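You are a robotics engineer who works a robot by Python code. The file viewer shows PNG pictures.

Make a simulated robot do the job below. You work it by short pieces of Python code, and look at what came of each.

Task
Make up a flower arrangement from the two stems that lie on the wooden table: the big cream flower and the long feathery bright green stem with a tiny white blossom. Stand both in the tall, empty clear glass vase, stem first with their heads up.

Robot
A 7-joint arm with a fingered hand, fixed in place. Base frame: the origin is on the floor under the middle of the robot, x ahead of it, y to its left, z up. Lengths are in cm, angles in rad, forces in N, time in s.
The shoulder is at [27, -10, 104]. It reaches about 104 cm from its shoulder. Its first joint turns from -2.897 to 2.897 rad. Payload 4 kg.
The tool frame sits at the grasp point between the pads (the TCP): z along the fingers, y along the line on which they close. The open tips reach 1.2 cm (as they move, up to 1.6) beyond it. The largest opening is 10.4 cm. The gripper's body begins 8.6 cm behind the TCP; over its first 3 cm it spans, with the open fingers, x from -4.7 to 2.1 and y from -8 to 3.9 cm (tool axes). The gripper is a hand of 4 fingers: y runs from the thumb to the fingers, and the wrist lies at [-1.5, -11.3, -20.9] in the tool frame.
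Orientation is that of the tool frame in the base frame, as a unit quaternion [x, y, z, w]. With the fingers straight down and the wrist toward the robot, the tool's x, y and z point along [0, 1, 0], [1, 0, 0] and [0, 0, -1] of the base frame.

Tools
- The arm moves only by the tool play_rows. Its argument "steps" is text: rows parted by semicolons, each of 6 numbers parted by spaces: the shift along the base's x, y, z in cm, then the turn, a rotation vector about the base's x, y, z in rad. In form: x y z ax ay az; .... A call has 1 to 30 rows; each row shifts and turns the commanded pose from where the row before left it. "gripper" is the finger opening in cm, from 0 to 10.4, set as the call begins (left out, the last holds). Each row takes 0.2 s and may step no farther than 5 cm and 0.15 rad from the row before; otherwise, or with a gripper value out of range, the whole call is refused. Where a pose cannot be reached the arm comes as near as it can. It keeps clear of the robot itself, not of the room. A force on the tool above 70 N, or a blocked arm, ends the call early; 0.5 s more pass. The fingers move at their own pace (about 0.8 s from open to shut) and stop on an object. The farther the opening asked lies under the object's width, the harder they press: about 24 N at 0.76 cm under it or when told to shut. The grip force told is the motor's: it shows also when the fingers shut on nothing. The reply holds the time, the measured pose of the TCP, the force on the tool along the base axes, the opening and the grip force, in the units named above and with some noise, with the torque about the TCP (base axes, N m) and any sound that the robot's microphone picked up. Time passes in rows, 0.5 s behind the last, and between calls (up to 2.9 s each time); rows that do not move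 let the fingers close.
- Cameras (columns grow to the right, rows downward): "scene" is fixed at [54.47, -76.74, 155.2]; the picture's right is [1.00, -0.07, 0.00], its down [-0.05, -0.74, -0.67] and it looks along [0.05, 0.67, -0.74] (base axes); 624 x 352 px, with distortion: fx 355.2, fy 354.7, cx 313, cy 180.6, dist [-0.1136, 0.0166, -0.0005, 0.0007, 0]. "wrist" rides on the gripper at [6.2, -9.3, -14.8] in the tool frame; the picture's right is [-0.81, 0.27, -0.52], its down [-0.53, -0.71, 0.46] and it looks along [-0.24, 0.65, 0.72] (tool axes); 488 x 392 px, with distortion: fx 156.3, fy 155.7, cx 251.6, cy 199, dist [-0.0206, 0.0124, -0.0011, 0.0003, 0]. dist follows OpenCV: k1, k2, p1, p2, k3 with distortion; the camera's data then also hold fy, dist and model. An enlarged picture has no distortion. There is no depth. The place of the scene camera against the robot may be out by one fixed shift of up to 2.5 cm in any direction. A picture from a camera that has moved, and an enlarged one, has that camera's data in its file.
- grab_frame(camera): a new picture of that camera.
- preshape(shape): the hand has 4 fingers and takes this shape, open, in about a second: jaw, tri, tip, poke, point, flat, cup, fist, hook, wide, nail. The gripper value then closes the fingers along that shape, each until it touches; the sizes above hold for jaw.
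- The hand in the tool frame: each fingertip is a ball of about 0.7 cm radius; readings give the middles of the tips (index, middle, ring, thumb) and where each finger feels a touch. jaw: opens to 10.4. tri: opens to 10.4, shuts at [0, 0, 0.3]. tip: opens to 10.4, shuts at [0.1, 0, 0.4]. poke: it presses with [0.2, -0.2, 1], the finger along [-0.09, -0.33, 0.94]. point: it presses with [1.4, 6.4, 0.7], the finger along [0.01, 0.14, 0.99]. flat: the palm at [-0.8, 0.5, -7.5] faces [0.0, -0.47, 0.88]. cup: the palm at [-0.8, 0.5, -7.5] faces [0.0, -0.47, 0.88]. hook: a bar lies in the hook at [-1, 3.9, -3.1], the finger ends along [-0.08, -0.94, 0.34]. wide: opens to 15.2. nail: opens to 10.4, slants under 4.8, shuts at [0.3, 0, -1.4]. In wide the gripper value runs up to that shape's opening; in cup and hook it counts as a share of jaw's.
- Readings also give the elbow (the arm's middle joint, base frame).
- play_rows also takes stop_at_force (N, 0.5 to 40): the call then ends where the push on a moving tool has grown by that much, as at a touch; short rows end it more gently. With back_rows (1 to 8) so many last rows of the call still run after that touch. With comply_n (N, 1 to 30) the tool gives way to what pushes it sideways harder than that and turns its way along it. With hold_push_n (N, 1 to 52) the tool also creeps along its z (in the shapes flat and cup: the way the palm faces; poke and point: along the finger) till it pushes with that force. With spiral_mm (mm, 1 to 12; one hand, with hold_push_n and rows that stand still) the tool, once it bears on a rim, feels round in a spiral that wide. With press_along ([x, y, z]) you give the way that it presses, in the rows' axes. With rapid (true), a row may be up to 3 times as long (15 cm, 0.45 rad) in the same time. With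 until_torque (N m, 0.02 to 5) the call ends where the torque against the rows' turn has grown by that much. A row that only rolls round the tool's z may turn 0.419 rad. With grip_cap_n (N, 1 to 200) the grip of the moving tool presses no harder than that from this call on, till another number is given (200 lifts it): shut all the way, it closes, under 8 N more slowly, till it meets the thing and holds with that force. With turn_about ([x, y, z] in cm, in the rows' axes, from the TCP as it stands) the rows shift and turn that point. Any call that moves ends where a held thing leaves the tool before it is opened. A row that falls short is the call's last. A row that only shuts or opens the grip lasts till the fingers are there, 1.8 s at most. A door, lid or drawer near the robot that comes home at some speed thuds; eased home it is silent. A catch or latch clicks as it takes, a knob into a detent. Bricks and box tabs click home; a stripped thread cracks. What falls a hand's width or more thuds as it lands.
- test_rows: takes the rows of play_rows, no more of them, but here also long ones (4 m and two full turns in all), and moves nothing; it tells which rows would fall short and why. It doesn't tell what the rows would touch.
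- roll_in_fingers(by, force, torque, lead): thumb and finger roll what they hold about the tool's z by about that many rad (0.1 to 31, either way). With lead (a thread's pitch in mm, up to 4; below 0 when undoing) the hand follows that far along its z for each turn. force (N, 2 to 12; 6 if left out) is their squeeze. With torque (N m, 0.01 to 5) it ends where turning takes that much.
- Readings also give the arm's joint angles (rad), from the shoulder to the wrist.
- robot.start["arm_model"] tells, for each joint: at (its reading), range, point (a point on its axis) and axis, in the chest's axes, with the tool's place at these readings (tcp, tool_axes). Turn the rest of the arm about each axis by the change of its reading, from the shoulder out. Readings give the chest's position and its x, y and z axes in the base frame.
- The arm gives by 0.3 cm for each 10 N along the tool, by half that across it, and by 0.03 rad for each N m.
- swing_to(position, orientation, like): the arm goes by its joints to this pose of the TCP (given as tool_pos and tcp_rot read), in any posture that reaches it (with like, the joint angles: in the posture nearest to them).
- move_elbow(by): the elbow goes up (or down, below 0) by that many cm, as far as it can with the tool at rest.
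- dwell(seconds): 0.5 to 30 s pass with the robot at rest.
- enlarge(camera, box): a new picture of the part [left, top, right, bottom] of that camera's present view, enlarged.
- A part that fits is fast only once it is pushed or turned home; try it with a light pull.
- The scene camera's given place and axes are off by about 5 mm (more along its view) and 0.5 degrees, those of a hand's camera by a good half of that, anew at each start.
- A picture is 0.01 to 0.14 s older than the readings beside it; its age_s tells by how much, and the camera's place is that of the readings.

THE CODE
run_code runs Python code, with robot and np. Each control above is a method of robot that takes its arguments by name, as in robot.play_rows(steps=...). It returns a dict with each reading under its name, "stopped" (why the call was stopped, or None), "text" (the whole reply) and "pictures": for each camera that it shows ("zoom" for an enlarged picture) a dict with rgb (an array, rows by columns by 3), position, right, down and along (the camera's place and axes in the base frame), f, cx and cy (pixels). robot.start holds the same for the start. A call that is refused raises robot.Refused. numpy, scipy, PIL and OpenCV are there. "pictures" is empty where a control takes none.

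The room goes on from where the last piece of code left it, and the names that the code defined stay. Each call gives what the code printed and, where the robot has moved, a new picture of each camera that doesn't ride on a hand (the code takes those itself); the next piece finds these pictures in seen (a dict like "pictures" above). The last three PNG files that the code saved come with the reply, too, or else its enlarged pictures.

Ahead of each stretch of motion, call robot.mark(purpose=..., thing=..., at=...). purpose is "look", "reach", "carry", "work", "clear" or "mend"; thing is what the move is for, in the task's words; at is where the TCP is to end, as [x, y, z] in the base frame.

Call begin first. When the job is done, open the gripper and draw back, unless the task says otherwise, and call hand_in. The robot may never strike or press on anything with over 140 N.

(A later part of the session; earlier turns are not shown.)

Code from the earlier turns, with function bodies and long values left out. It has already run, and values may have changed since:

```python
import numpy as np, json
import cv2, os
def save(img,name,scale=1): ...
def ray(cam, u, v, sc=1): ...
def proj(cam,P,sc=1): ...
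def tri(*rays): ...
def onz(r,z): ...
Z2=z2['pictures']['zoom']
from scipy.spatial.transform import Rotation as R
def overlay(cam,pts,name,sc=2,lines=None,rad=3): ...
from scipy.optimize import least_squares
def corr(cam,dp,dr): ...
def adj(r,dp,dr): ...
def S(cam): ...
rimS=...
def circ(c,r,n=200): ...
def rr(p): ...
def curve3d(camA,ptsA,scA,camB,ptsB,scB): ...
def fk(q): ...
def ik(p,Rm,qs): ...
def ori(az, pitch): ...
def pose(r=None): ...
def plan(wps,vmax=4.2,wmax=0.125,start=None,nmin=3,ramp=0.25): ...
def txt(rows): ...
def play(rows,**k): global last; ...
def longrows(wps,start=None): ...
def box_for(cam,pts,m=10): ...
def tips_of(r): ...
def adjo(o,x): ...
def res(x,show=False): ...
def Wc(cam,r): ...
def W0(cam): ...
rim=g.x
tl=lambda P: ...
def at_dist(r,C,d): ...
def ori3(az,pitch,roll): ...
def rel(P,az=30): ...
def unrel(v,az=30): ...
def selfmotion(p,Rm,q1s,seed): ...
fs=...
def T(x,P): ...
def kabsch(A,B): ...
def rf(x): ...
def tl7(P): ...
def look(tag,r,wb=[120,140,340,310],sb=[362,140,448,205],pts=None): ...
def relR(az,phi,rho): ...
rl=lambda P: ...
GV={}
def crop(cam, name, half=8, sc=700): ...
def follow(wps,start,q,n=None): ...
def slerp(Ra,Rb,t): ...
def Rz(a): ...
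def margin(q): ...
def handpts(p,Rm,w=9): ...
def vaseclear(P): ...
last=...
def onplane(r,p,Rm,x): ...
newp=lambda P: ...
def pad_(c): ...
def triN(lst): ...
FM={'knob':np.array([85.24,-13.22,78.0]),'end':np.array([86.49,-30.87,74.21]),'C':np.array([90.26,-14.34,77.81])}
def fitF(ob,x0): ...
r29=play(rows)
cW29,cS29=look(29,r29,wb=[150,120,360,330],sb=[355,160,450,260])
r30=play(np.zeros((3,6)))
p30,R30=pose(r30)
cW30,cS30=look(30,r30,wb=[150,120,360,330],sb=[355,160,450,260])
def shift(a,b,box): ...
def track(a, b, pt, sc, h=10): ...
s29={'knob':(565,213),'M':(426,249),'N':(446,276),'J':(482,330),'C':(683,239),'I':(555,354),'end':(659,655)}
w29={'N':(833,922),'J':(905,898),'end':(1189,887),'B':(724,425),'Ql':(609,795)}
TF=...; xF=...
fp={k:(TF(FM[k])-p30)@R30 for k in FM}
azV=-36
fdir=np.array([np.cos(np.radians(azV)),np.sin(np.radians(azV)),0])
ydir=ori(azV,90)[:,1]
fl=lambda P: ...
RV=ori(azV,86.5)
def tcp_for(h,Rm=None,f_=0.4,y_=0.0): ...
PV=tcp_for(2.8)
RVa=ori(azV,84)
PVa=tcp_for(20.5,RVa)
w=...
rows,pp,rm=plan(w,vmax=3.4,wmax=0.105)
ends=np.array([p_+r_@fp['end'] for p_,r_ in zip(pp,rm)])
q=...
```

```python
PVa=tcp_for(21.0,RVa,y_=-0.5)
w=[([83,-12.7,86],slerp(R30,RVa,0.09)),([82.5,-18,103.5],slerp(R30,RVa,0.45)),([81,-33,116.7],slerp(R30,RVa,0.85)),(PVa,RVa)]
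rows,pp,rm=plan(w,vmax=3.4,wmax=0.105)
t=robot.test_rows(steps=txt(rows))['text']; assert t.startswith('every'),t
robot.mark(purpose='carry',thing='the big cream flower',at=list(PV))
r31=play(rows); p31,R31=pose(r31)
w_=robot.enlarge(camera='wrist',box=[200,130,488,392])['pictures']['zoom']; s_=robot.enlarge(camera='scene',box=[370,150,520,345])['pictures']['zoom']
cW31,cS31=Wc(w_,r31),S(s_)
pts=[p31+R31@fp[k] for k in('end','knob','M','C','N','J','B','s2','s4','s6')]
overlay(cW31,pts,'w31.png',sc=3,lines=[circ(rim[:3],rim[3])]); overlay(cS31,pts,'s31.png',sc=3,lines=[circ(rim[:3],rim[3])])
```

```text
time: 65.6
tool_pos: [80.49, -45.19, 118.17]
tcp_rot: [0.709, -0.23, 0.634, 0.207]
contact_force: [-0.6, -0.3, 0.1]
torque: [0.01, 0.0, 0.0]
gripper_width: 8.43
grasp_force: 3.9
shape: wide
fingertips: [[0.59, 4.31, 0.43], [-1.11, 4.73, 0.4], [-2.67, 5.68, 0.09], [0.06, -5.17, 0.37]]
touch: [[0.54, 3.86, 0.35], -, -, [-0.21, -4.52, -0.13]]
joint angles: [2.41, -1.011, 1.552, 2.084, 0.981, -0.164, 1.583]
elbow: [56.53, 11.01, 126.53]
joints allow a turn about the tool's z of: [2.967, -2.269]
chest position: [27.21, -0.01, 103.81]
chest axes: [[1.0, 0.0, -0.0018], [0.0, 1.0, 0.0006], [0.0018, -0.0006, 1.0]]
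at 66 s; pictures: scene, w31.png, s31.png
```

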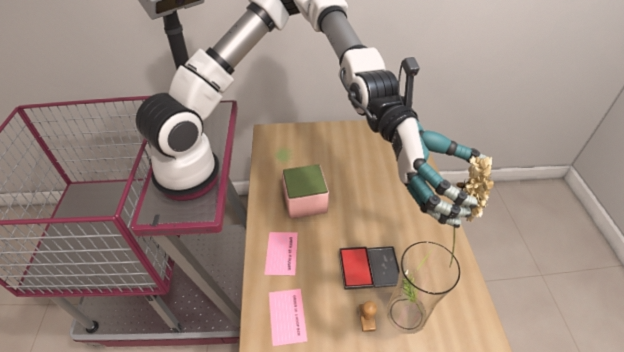

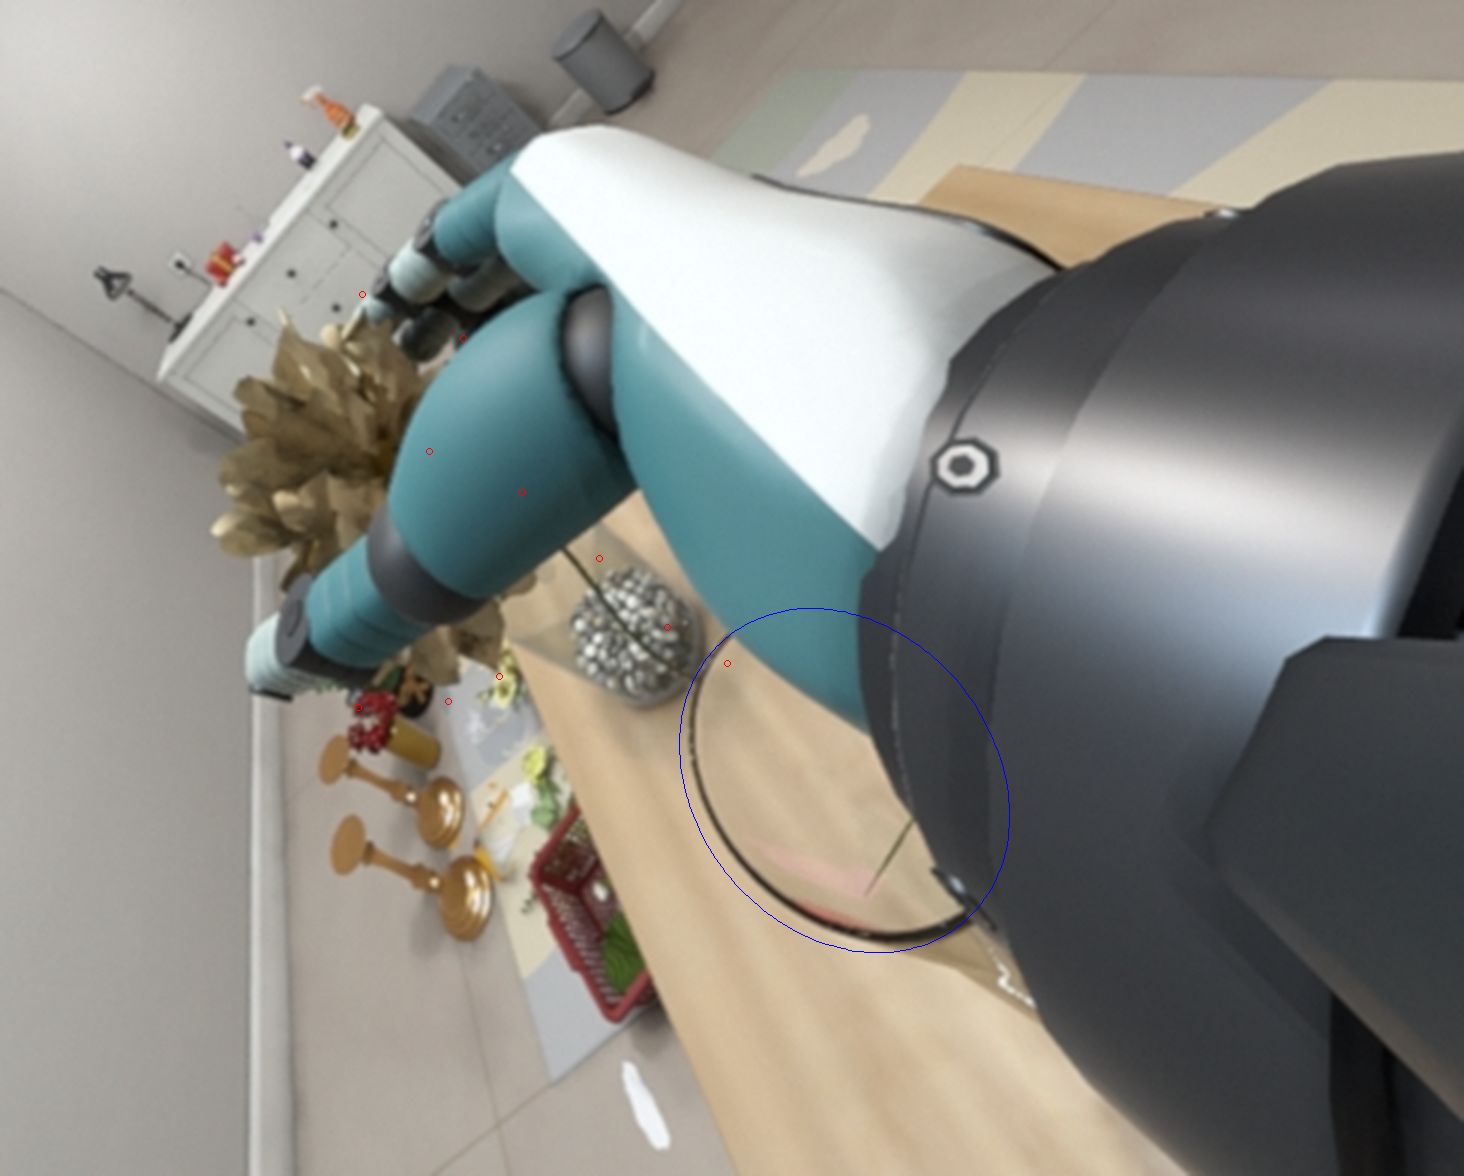

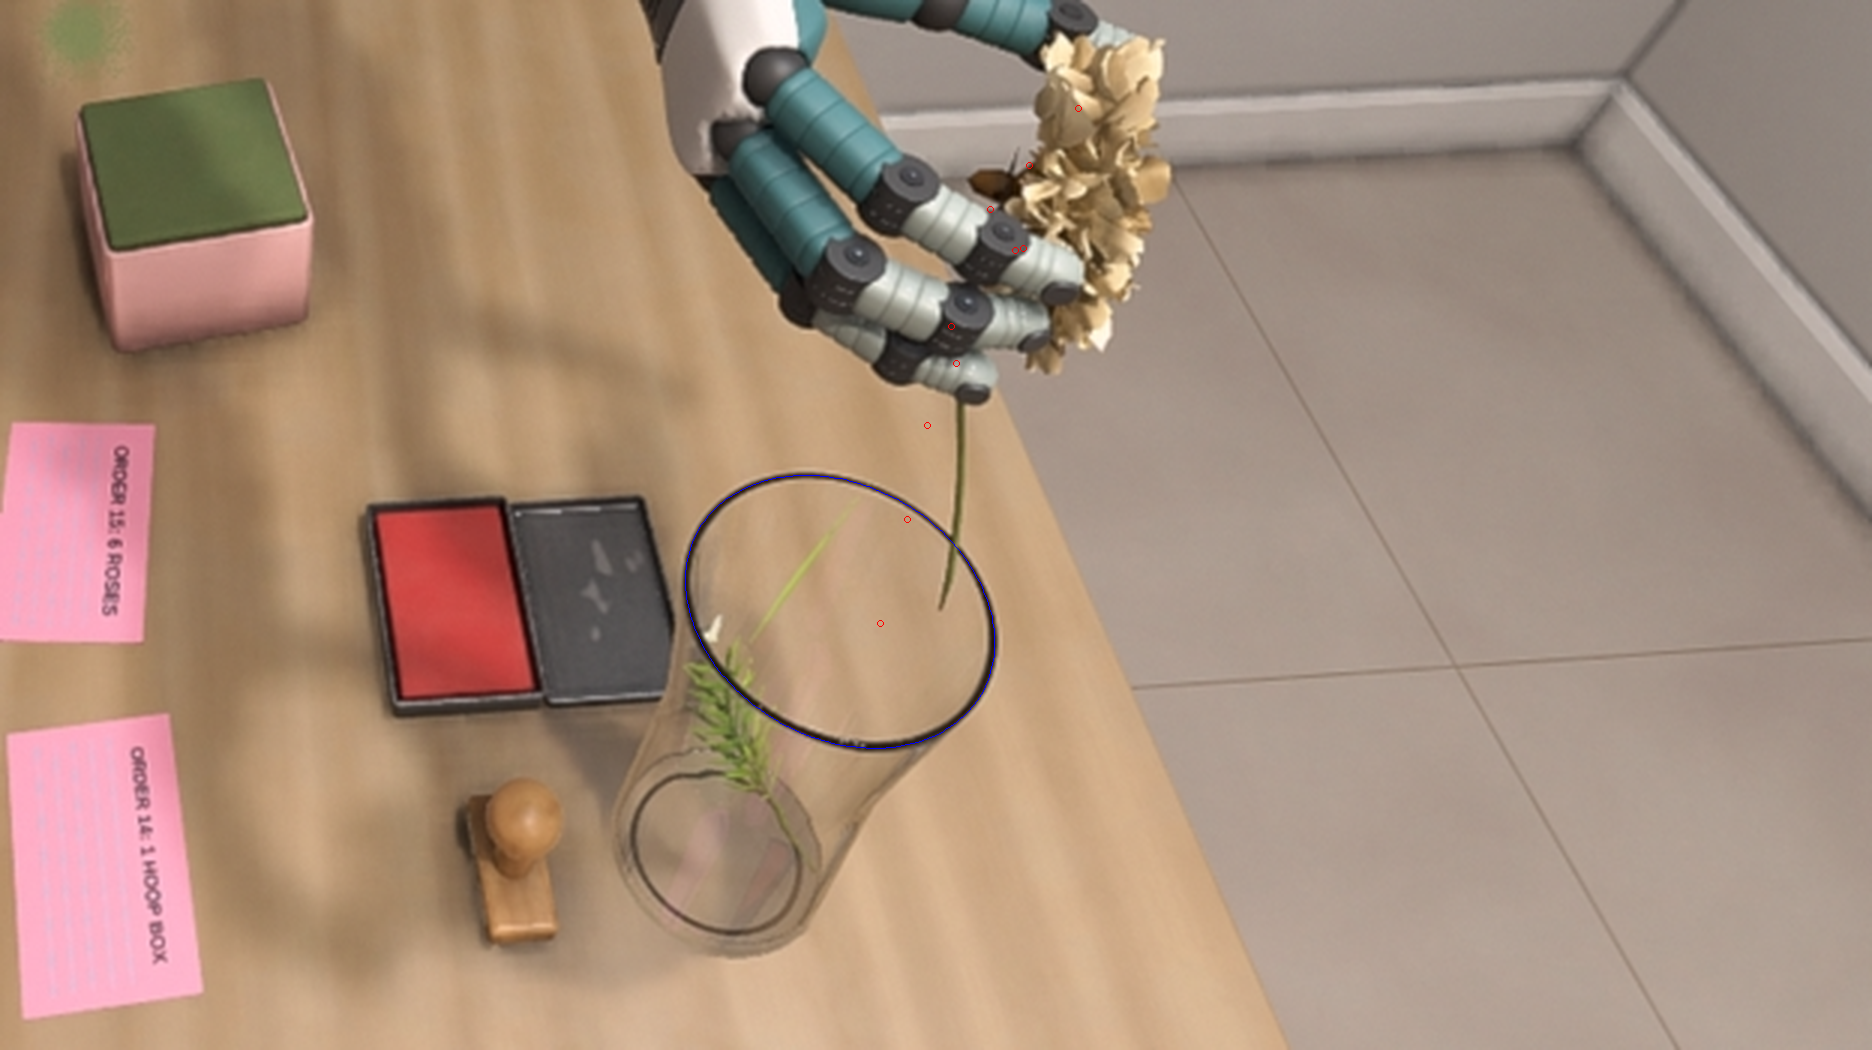

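```python
c_=cW31['rgb'][140:260,160:280]; save(c_,'c1.png',8)
E31,e=tri(ray(cS31,941,609,3),ray(cW31,690,685,3)); print(E31,fl(E31),(E31-p31)@R31,e)
cv_=curve3d(cS31,[(962,420),(961,470),(958,520),(950,575),(941,609)],3,cW31,[(540,520),(565,548),(600,592),(630,632),(660,660),(690,685),(720,705)],3); print(cv_,[fl(v) for v in cv_])
ob=[('end',ray(cS31,941,609,3)),('knob',ray(cS31,990,183,3)),('end',ray(cW31,690,685,3)),('B',ray(cW31,362,312,3)),('N',ray(cW31,447,682,3)),('J',ray(cW31,498,662,3))]
x0=np.r_[p31-np.array([85.05,-13,76.3]),(R.from_matrix(R31@R30.T)*R.from_rotvec(xF[3:])).as_rotvec()]
x31,TF31=fitF(ob,x0)
fq={k:(TF31(FM[k])-p31)@R31 for k in FM}; fq['c']=(TF31([85.05,-13.0,76.3])-p31)@R31
for i in (2,4,6): fq[f's{i}']=(TF31(fs[i]+[0,-0.2,0.3])-p31)@R31
for k in('c','knob','end','M','Q','N','J','C','B2','s2','s4','s6'): print(k,fq[k],fq[k]-fp[k])
overlay(cW31,[p31+R31@v for v in fq.values()],'w31.png',sc=3); overlay(cS31,[p31+R31@v for v in fq.values()],'s31.png',sc=3)
```

```text
[ 81.43 -47.74  99.78] [2.73 0.96 3.78] [-18.03   1.47   4.28] [array([-0.16,  0.03, -0.06]), array([ 0.16, -0.03,  0.06])]
[[ 79.49 -46.95 109.96]
 [ 79.96 -47.36 107.86]
 [ 80.55 -47.61 105.34]
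 [ 81.12 -47.87 102.33]
 [ 81.32 -48.07 100.43]] [array([ 0.69,  1.46, 13.96]), array([ 1.31,  1.52, 11.86]), array([1.94, 1.37, 9.34]), array([2.55, 1.25, 6.33]), array([2.83, 1.29, 4.43])]
[ -4.6  -31.96  41.45] [ 56.88 -81.76 -80.7 ] [0.25 0.27 0.15 0.96 0.14 0.26]
c [-0.44 -0.16 -0.12] [ 0.74 -0.21 -0.38]
knob [-0.78  0.57 -1.65] [ 0.63  0.09 -0.25]
end [-17.89   1.47   4.16] [ 0.94 -1.06  1.13]
M [-1.14 -5.46 -1.63] [ 0.73 -0.02 -1.34]
Q [ 1.27 -3.52 -3.12] [ 0.61  0.3  -1.17]
N [-3.21 -4.58 -1.64] [ 0.71 -0.02 -1.05]
J [-5.21 -3.4  -0.39] [ 0.77 -0.24 -0.67]
C [-1.46  5.32  0.21] [ 0.66 -0.18  0.7 ]
B2 [ 1.55  4.66 -0.47] [ 0.64 -0.05  0.37]
s2 [-4.52  1.41 -0.41] [ 0.68 -0.15  0.17]
s4 [-8.63  1.33  0.94] [ 0.76 -0.42  0.44]
s6 [-13.18   1.     2.47] [ 0.85 -0.73  0.71]
at 66 s; pictures: c1.png, w31.png, s31.png
```

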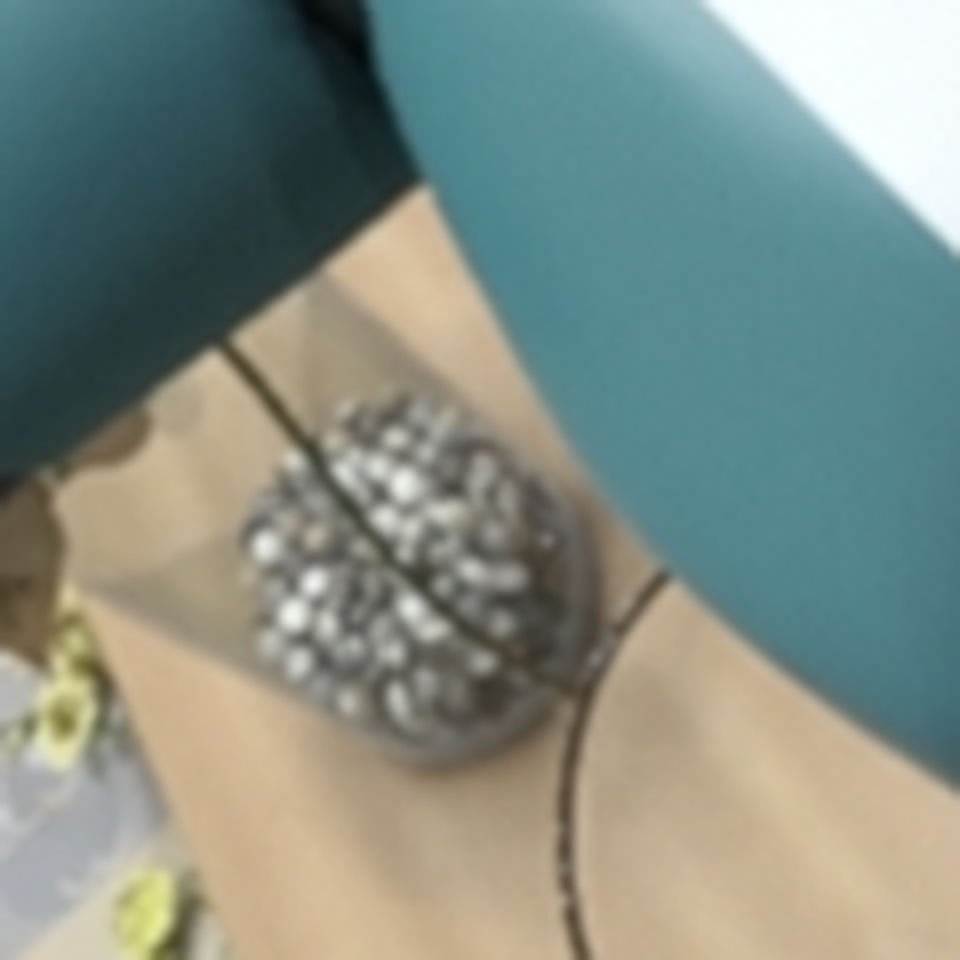

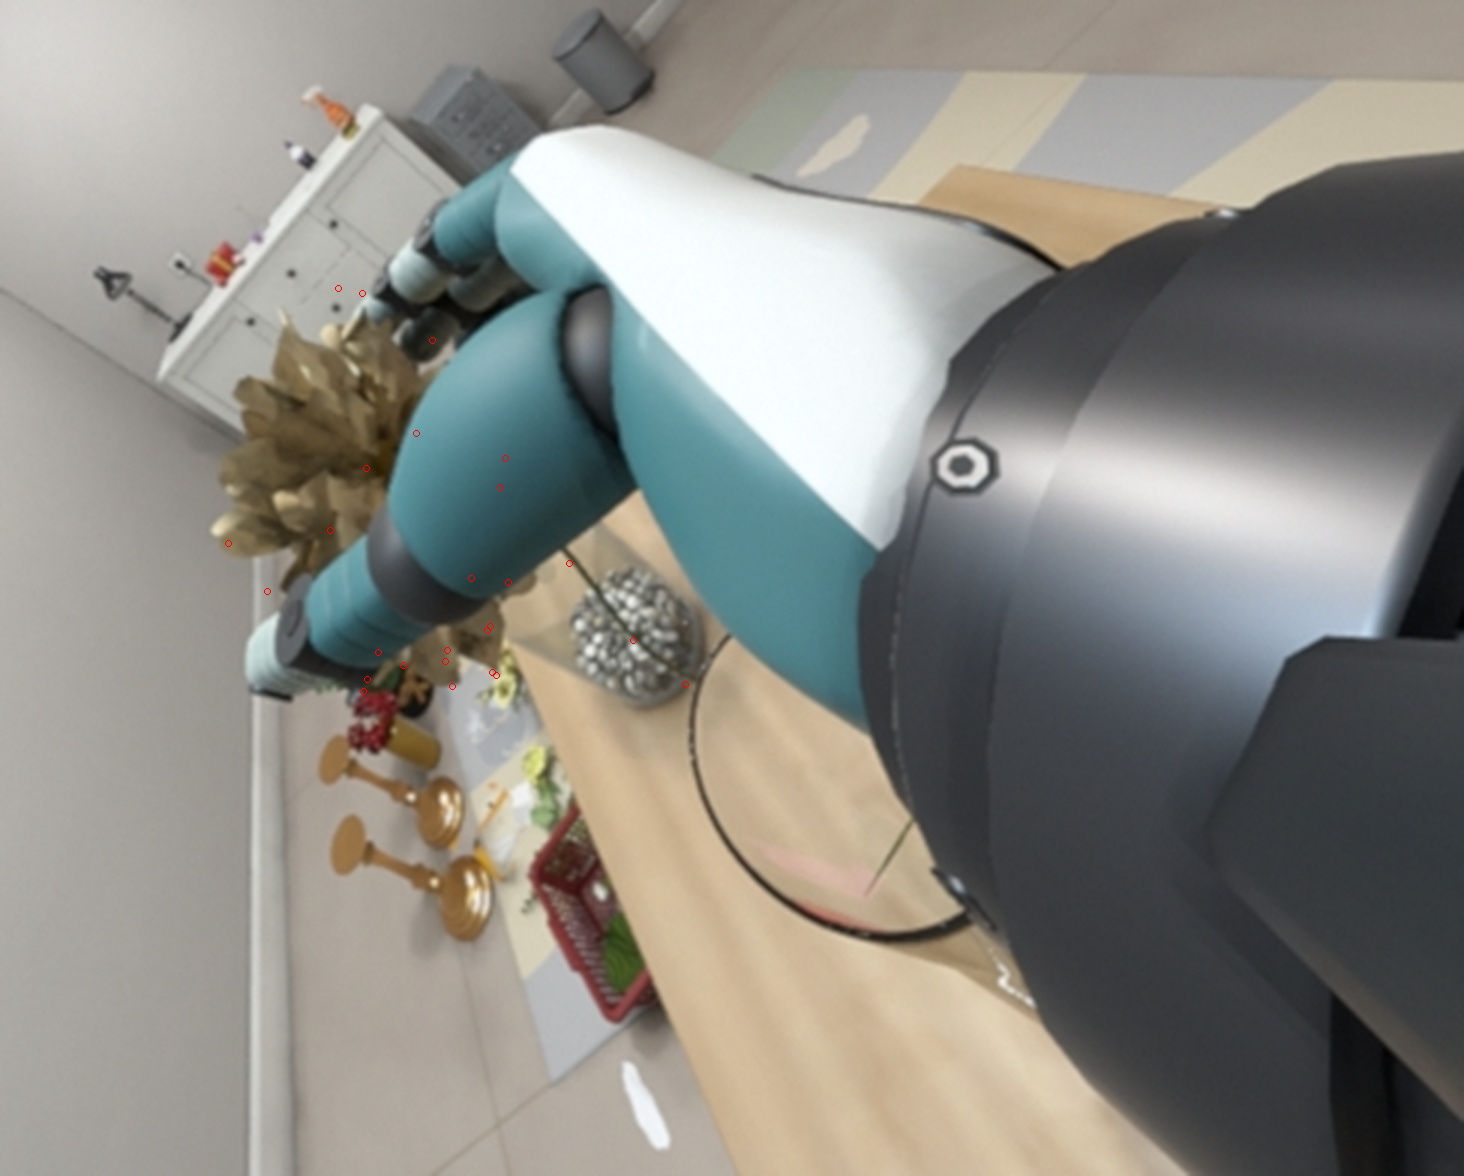

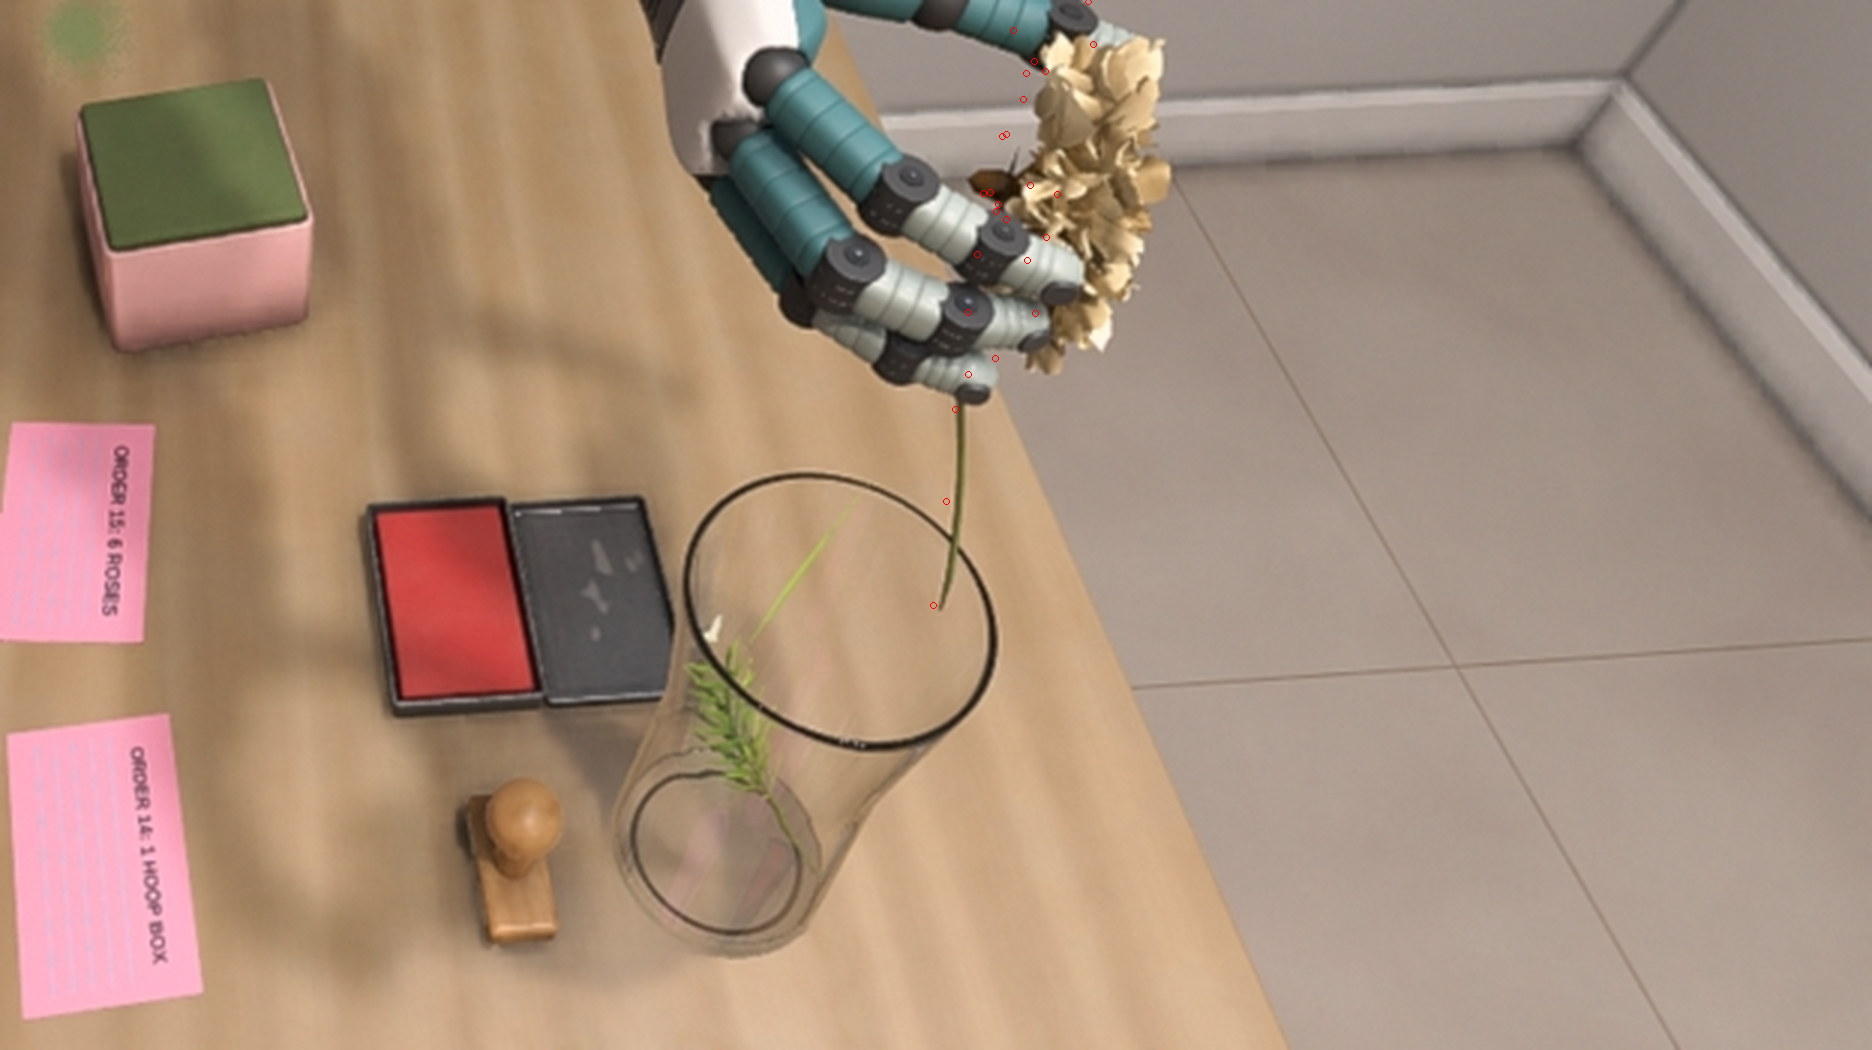

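```python
def at_depth(r,P):
    o,d_=r; return o+d_*((P-o)@d_)
tl30=lambda P:(P-p30)@R30
mp={'A':tl30(at_depth(ray(cW30,610,438,3),TF([87.44,-8.1,77.5]))),'A2':tl30(at_depth(ray(cW30,550,541,3),TF([85.29,-7.74,76.5]))),'Ql2':tl30(at_depth(ray(cW30,528,735,3),TF(FM['Ql2']))),
    'N':tl30(at_depth(ray(cW30,838,914,3),TF(FM['N']))),'J':tl30(at_depth(ray(cW30,909,891,3),TF(FM['J']))),'I':tl30(at_depth(ray(cW30,954,770,3),TF(FM['I']))),
    'end':tl30(at_depth(ray(cW30,1196,882,3),TF(FM['end']))),'knob':fp['knob']}
ob=[('A',ray(cW31,283,312,3)),('A2',ray(cW31,236,388,3)),('Ql2',ray(cW31,213,530,3)),('N',ray(cW31,447,682,3)),('J',ray(cW31,498,662,3)),('I',ray(cW31,535,578,3)),('end',ray(cW31,695,681,3)),('end',ray(cS31,941,609,3)),('knob',ray(cS31,990,183,3))]
Tq=lambda x,v:R.from_rotvec(x[3:]).apply(v)+x[:3]
def rf(x): return np.concatenate([(np.eye(3)-np.outer(d_,d_))@(p31+R31@Tq(x,mp[k])-oo) for k,(oo,d_) in ob])
f_=least_squares(rf,np.zeros(6),loss='soft_l1',f_scale=0.1); print(f_.x[:3],f_.x[3:]*57.3,np.linalg.norm(f_.fun.reshape(-1,3),axis=1))
fq={k:Tq(f_.x,v) for k,v in fp.items()}
for k in('c','knob','end','M','Q','N','J','C','B2','s2','s4','s6'): print(k,fq[k],fq[k]-fp[k])
overlay(cS31,[p31+R31@v for v in fq.values()],'s31.png',sc=3)
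rw=[(692,745),(705,665),(730,637),(720,835),(790,905),(860,935),(930,930),(970,915)]
def rr2(p):
    o=[]
    for cam,pts_,sc in((S(Z2),rimS,1),(cW31,rw,3)):
        for u,v in pts_:
            P=onz(ray(cam,u,v,sc),p[2]);o.append(np.linalg.norm(P[:2]-p[:2])-p[3])
    return np.array(o)
g2=least_squares(rr2,rim); print(rim,g2.x,g2.fun.std())
def rr3(p): return np.array([np.linalg.norm(onz(ray(cW31,u,v,3),rim[2])[:2]-p)-rim[3] for u,v in rw])
print(least_squares(rr3,rim[:2]).x)
```

```text
[ 0.5  -0.13 -0.64] [6.86 5.13 0.31] [0.6  0.52 0.11 0.24 0.33 0.23 0.09 0.52 0.37]
c [-0.65 -0.12 -0.27] [ 0.52 -0.17 -0.53]
knob [-1.04  0.51 -1.83] [ 0.38  0.02 -0.44]
end [-18.     1.82   4.33] [ 0.84 -0.71  1.3 ]
M [-1.39 -5.51 -1.41] [ 0.48 -0.07 -1.12]
Q [ 0.98 -3.68 -3.08] [ 0.32  0.14 -1.13]
N [-3.46 -4.62 -1.42] [ 0.46 -0.07 -0.83]
J [-5.43 -3.36 -0.21] [ 0.54 -0.2  -0.49]
C [-1.67  5.37 -0.28] [ 0.46 -0.13  0.21]
B2 [ 1.33  4.66 -0.99] [ 0.42 -0.05 -0.15]
s2 [-4.74  1.43 -0.57] [ 0.46 -0.12  0.02]
s4 [-8.81  1.45  0.89] [ 0.58 -0.3   0.4 ]
s6 [-13.33   1.23   2.56] [ 0.71 -0.5   0.8 ]
[ 79.79 -45.36  96.     5.42] [ 79.58 -45.37  96.16   5.3 ] 0.19154674216787337
[ 79.12 -45.41]
at 66 s; pictures: s31.png
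```

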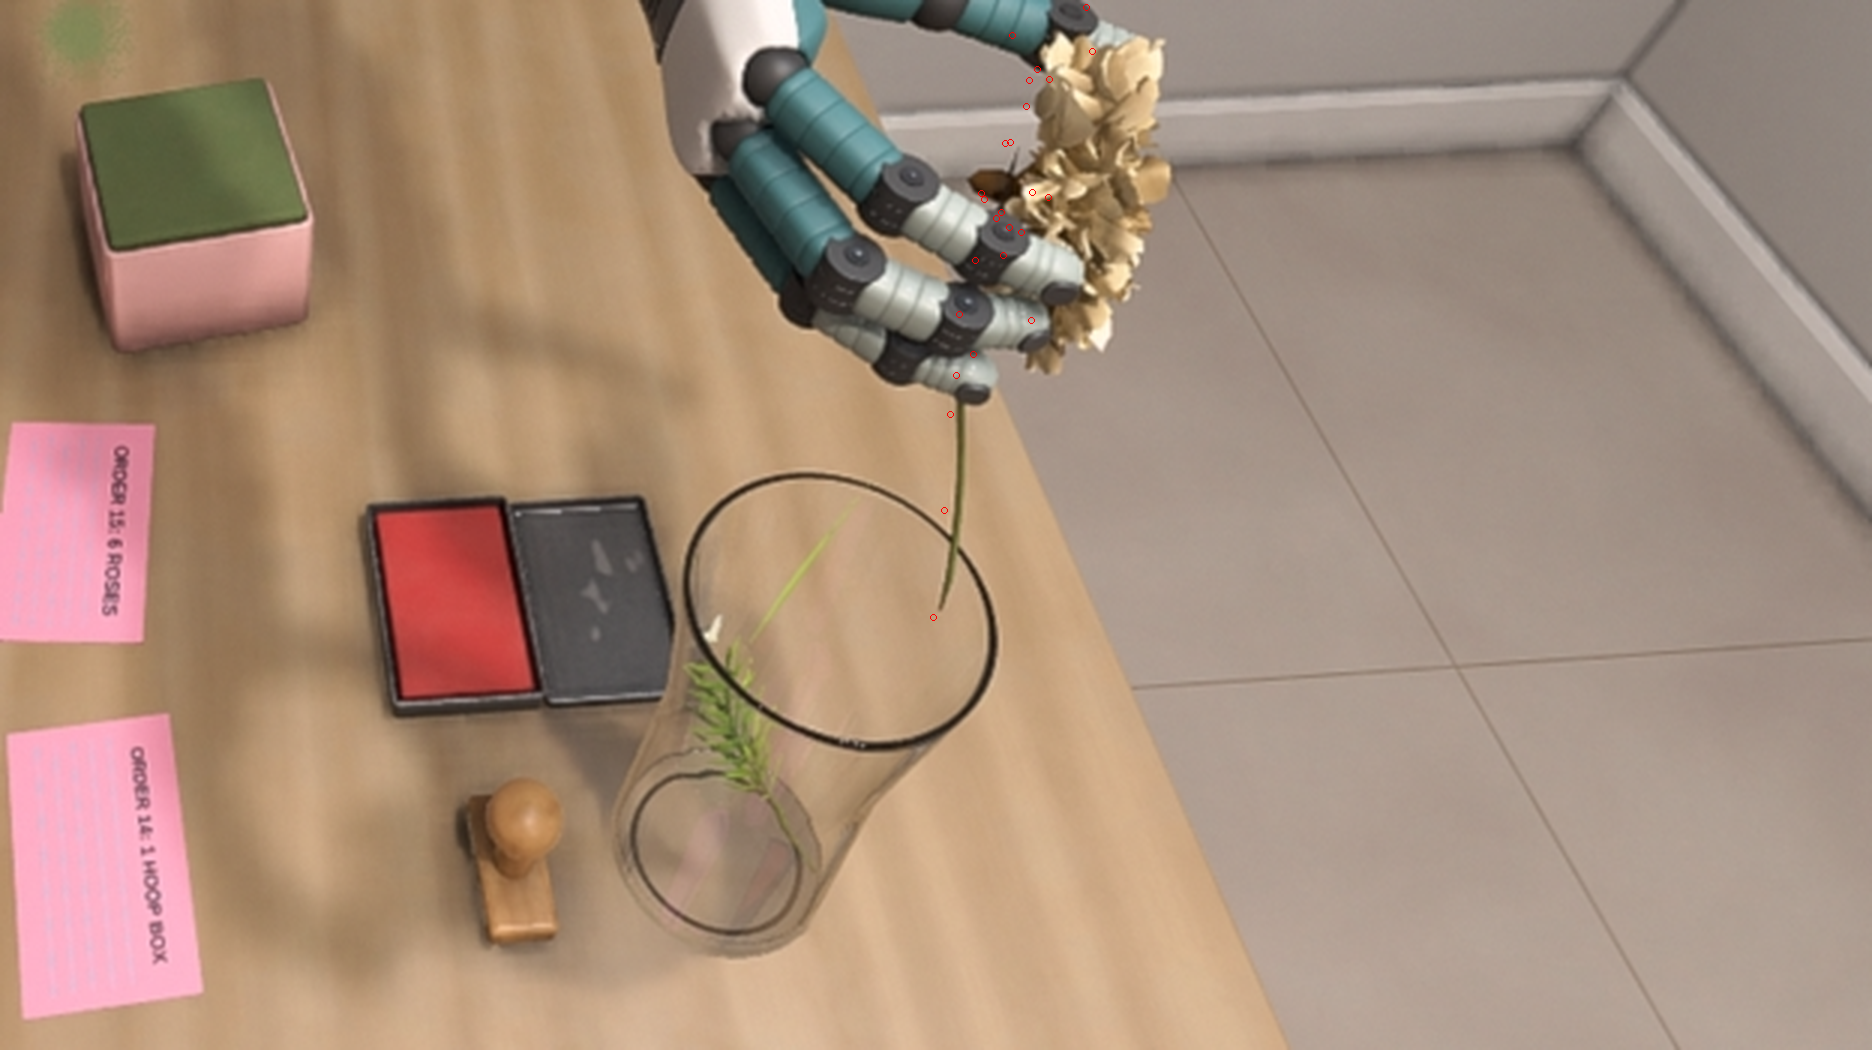

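```python
Rrel = ori(-36,82)
prel = np.array([rim[0],rim[1],0.]) + (-0.1)*fdir + 0.15*ydir
prel[2] = 100.2
print('target',prel, 'stem end', fl(prel+Rrel@np.array([-18,1.5,4.3])), 'head', fl(prel+Rrel@np.array([-0.65,-0.1,0.4])))
rows,pp,rm = plan([(prel,Rrel)],vmax=2.2)
print(len(rows)); print(txt(rows))
assert len(rows)<=14
robot.mark(purpose='carry',thing='the big cream flower',at=[float(v) for v in prel])
r32 = play(rows)
print(r32['text'])
from PIL import Image
w32 = robot.grab_frame(camera='wrist')
z32 = robot.enlarge(camera='scene',box=[360,200,500,345])
Image.fromarray(w32['pictures']['wrist']['rgb']).resize((976,784),Image.LANCZOS).save('w32.png')
Image.fromarray(z32['pictures']['zoom']['rgb']).save('z32.png')
```

```text
target [ 79.62 -45.42 100.2 ] stem end [  1.65   1.65 -14.23] head [0.21 0.05 3.5 ]
9
-0.0440 -0.0117 -0.9066 0.0009 0.0011 0.0000; -0.0965 -0.0257 -1.9891 0.0020 0.0024 0.0001; -0.1181 -0.0315 -2.4357 0.0025 0.0030 0.0001; -0.1181 -0.0315 -2.4357 0.0025 0.0030 0.0001; -0.1181 -0.0315 -2.4357 0.0025 0.0030 0.0001; -0.1181 -0.0315 -2.4357 0.0025 0.0030 0.0001; -0.1181 -0.0315 -2.4357 0.0025 0.0030 0.0001; -0.0965 -0.0257 -1.9891 0.0020 0.0024 0.0001; -0.0440 -0.0117 -0.9066 0.0009 0.0011 0.0000
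time: 67.9
tool_pos: [79.39, -45.51, 100.12]
tcp_rot: [0.717, -0.235, 0.624, 0.203]
contact_force: [-1.0, -0.1, 0.1]
torque: [0.01, 0.01, 0.01]
gripper_width: 8.39
grasp_force: 4.5
shape: wide
fingertips: [[0.59, 4.31, 0.43], [-1.11, 4.73, 0.4], [-2.67, 5.68, 0.09], [0.05, -5.12, 0.42]]
touch: [[0.53, 3.71, 0.42], -, -, [-0.15, -4.51, -0.1]]
joint angles: [2.573, -1.117, 1.962, 2.182, 0.976, -0.482, 1.831]
elbow: [61.7, 7.7, 121.11]
joints allow a turn about the tool's z of: [1.047, -1.745]
chest position: [27.21, -0.02, 103.81]
chest axes: [[1.0, 0.0, -0.0019], [0.0, 1.0, 0.0007], [0.0019, -0.0007, 1.0]]
time: 67.9
tool_pos: [79.39, -45.51, 100.12]
tcp_rot: [0.717, -0.235, 0.624, 0.203]
contact_force: [-1.0, -0.1, 0.1]
torque: [0.01, 0.01, 0.01]
gripper_width: 8.39
grasp_force: 4.5
shape: wide
fingertips: [[0.59, 4.31, 0.43], [-1.11, 4.73, 0.4], [-2.67, 5.68, 0.09], [0.05, -5.12, 0.42]]
touch: [[0.53, 3.71, 0.42], -, -, [-0.15, -4.51, -0.1]]
joint angles: [2.573, -1.117, 1.962, 2.182, 0.976, -0.482, 1.831]
elbow: [61.7, 7.7, 121.11]
joints allow a turn about the tool's z of: [1.047, -1.745]
chest position: [27.21, -0.02, 103.81]
chest axes: [[1.0, 0.0, -0.0019], [0.0, 1.0, 0.0007], [0.0019, -0.0007, 1.0]]
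at 68 s; pictures: scene, w32.png, z32.png
```

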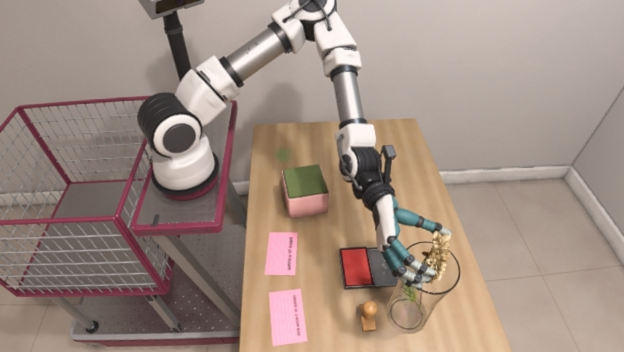

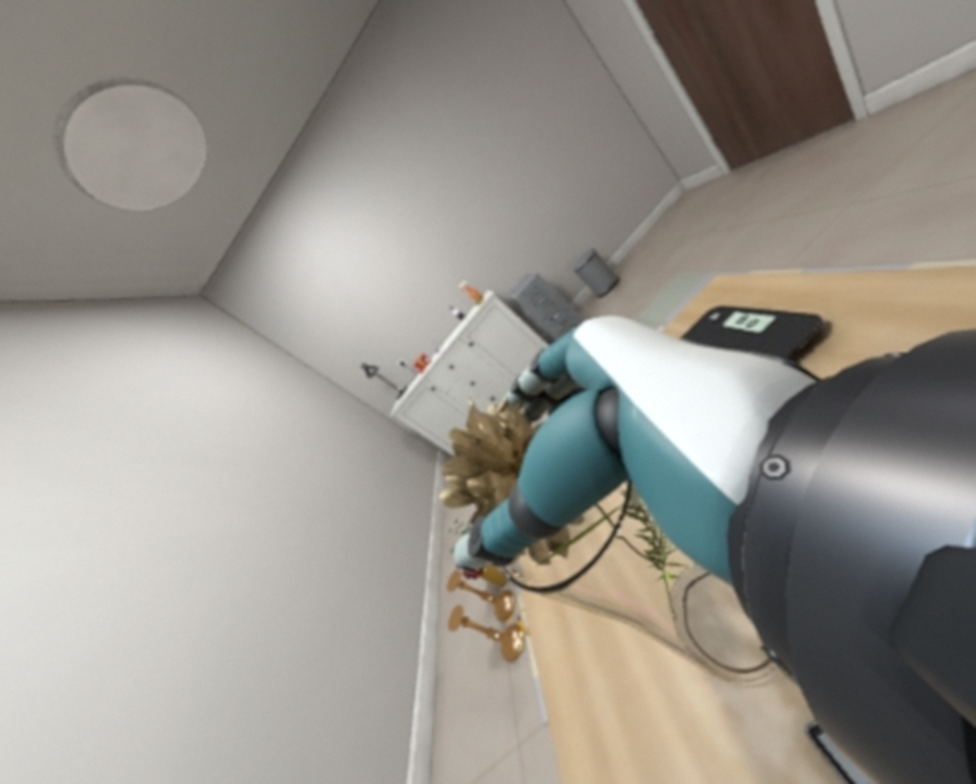

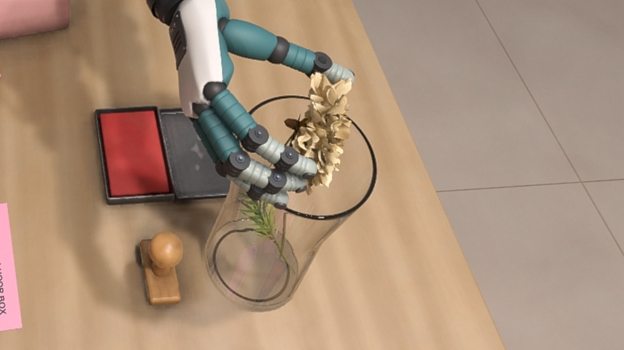

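```python
p32,R32 = pose(r32)
pret = p32 - 11*fdir + np.array([0,0,6.])
robot.mark(purpose='clear',thing='the big cream flower',at=[float(v) for v in pret])
r33 = play([np.zeros(6)]*3,gripper=13.0)
print(r33['text'])
w33 = robot.grab_frame(camera='wrist')
z33 = robot.enlarge(camera='scene',box=[360,200,500,345])
Image.fromarray(w33['pictures']['wrist']['rgb']).resize((976,784),Image.LANCZOS).save('w33.png')
im=Image.fromarray(z33['pictures']['zoom']['rgb']); im.resize((im.width*2,im.height*2),Image.LANCZOS).save('z33.png')
```

```text
time: 69.4
tool_pos: [79.4, -45.47, 100.13]
tcp_rot: [0.717, -0.235, 0.624, 0.203]
contact_force: [0.1, -0.1, -0.5]
mean force: [0.0, -0.14, -0.01]
torque: [-0.03, -0.07, -0.02]
gripper_width: 13.06
grasp_force: 0.0
shape: wide
fingertips: [[0.55, 7.12, -0.54], [-1.06, 7.18, -0.39], [-2.67, 7.24, -0.79], [0.07, -7.24, -0.62]]
joint angles: [2.571, -1.115, 1.962, 2.182, 0.976, -0.482, 1.829]
elbow: [61.76, 7.45, 121.26]
joints allow a turn about the tool's z of: [1.047, -1.745]
chest position: [27.21, -0.02, 103.81]
chest axes: [[1.0, 0.0, -0.0019], [0.0, 1.0, 0.0007], [0.0019, -0.0007, 1.0]]
time: 69.4
tool_pos: [79.4, -45.47, 100.13]
tcp_rot: [0.717, -0.235, 0.624, 0.203]
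contact_force: [0.1, -0.1, -0.5]
mean force: [0.0, -0.14, -0.01]
torque: [-0.03, -0.07, -0.02]
gripper_width: 13.06
grasp_force: 0.0
shape: wide
fingertips: [[0.55, 7.12, -0.54], [-1.06, 7.18, -0.39], [-2.67, 7.24, -0.79], [0.07, -7.24, -0.62]]
joint angles: [2.571, -1.115, 1.962, 2.182, 0.976, -0.482, 1.829]
elbow: [61.76, 7.45, 121.26]
joints allow a turn about the tool's z of: [1.047, -1.745]
chest position: [27.21, -0.02, 103.81]
chest axes: [[1.0, 0.0, -0.0019], [0.0, 1.0, 0.0007], [0.0019, -0.0007, 1.0]]
at 70 s; pictures: scene, w33.png, z33.png
```

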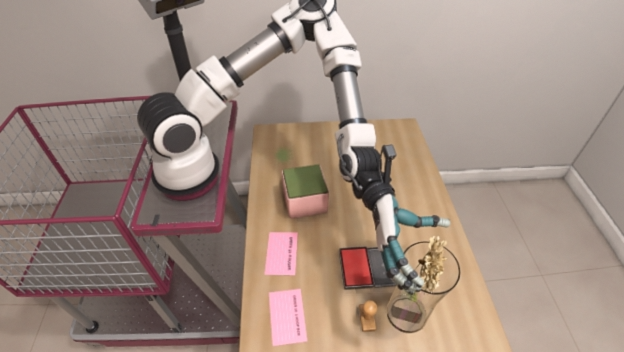

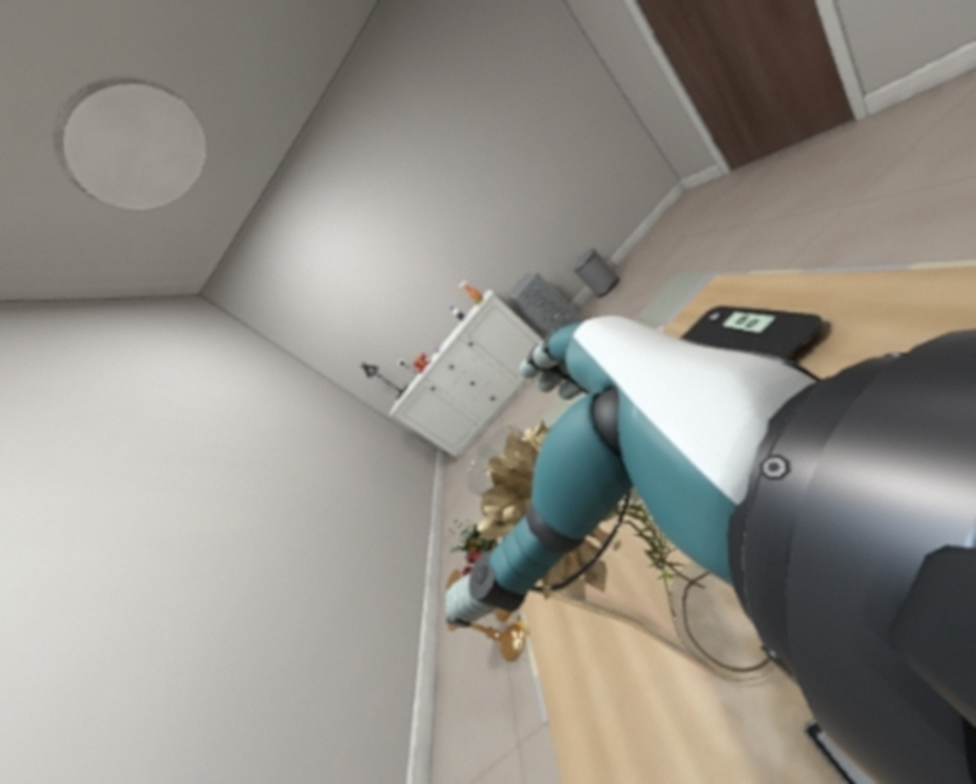

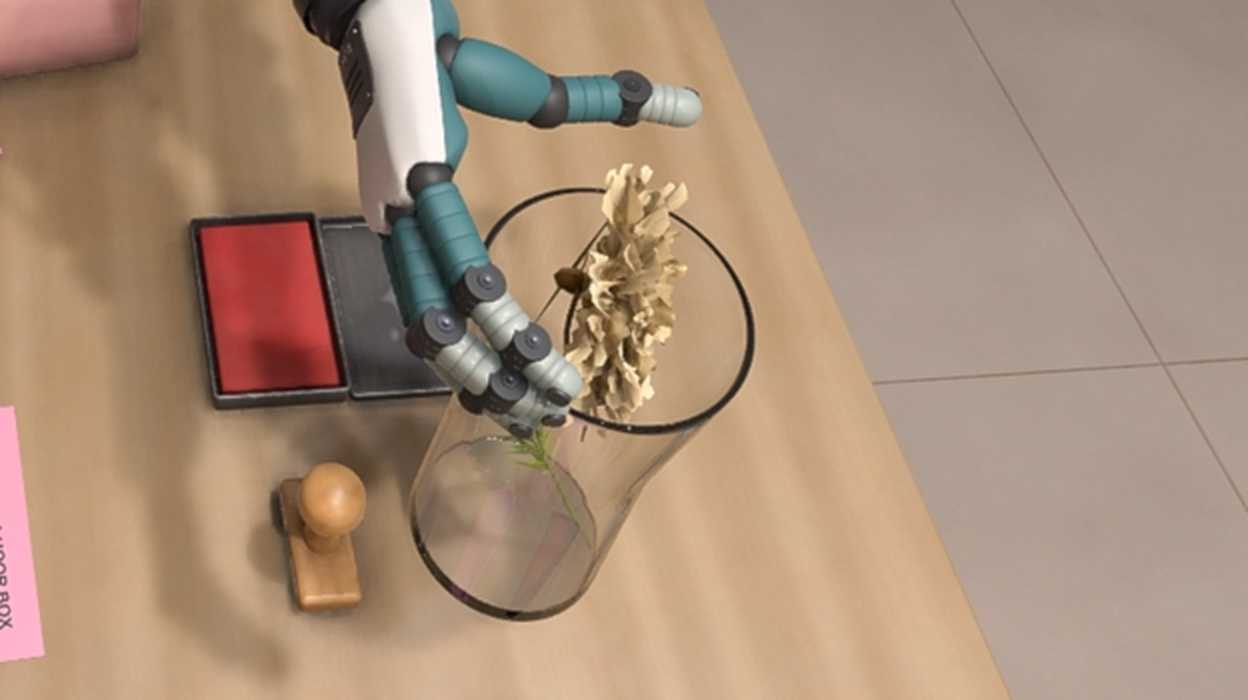

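```python
p33,R33 = pose(r33)
pmid = p33 - 6*fdir + np.array([0,0,2.5])
pret = p33 - 13*fdir + np.array([0,0,8.])
rows,pp,rm = plan([(pmid,R33),(pret,R33)],vmax=2.5)
t = robot.test_rows(steps=txt(rows))
print(len(rows)); print(txt(rows)); print(t['text'])
```

```text
7
-0.8794 0.6389 0.3851 0.0000 0.0000 0.0000; -1.9916 1.4469 0.9403 0.0000 0.0000 0.0000; -1.9056 1.3845 1.1215 0.0000 0.0000 0.0000; -1.7750 1.2896 1.3967 0.0000 0.0000 0.0000; -1.6686 1.2123 1.6211 0.0000 0.0000 0.0000; -1.6058 1.1667 1.7533 0.0000 0.0000 0.0000; -0.6912 0.5022 0.7819 0.0000 0.0000 0.0000
every row is in reach
fingertips at the last pose, as now bent (base frame): [[64.4, -43.2, 108.9], [64.2, -43.3, 107.2], [63.7, -43.0, 105.7], [72.7, -31.5, 108.3]]
at 70 s; pictures: scene
```

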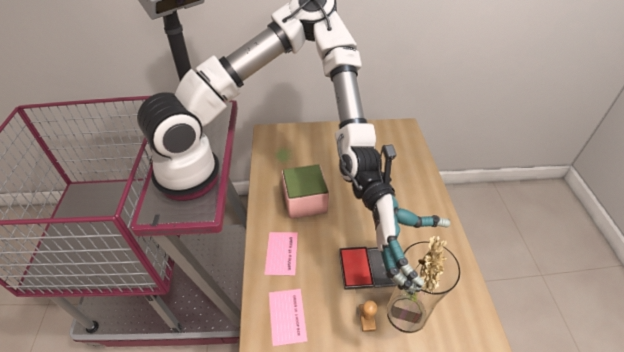

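```python
robot.mark(purpose='clear',thing='the big cream flower',at=[float(v) for v in pret])
r34 = play(rows)
print(r34['text'])
w34 = robot.grab_frame(camera='wrist')
z34 = robot.enlarge(camera='scene',box=[370,225,480,345])
Image.fromarray(w34['pictures']['wrist']['rgb']).resize((976,784),Image.LANCZOS).save('w34.png')
im=Image.fromarray(z34['pictures']['zoom']['rgb']); im.resize((im.width*2,im.height*2),Image.LANCZOS).save('z34.png')
```

```text
time: 72.2
tool_pos: [68.86, -37.68, 108.32]
tcp_rot: [0.717, -0.236, 0.624, 0.203]
contact_force: [0.0, 0.0, 0.0]
torque: [-0.01, -0.02, -0.02]
gripper_width: 13.06
grasp_force: 0.1
shape: wide
fingertips: [[0.58, 7.21, -0.55], [-1.06, 7.18, -0.39], [-2.67, 7.24, -0.79], [0.04, -7.32, -0.54]]
joint angles: [2.199, -0.902, 1.698, 2.515, 0.929, -0.499, 1.735]
elbow: [50.09, 14.84, 129.93]
joints allow a turn about the tool's z of: [1.396, -0.349]
chest position: [27.19, 0.01, 103.82]
chest axes: [[1.0, -0.0001, -0.0017], [0.0001, 1.0, 0.0003], [0.0017, -0.0003, 1.0]]
time: 72.2
tool_pos: [68.86, -37.68, 108.32]
tcp_rot: [0.717, -0.236, 0.624, 0.203]
contact_force: [0.0, 0.0, 0.0]
torque: [-0.01, -0.02, -0.02]
gripper_width: 13.06
grasp_force: 0.1
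shape: wide
fingertips: [[0.58, 7.21, -0.55], [-1.06, 7.18, -0.39], [-2.67, 7.24, -0.79], [0.04, -7.32, -0.54]]
joint angles: [2.199, -0.902, 1.698, 2.515, 0.929, -0.499, 1.735]
elbow: [50.09, 14.84, 129.93]
joints allow a turn about the tool's z of: [1.396, -0.349]
chest position: [27.19, 0.01, 103.82]
chest axes: [[1.0, -0.0001, -0.0017], [0.0001, 1.0, 0.0003], [0.0017, -0.0003, 1.0]]
at 72 s; pictures: scene, w34.png, z34.png
```

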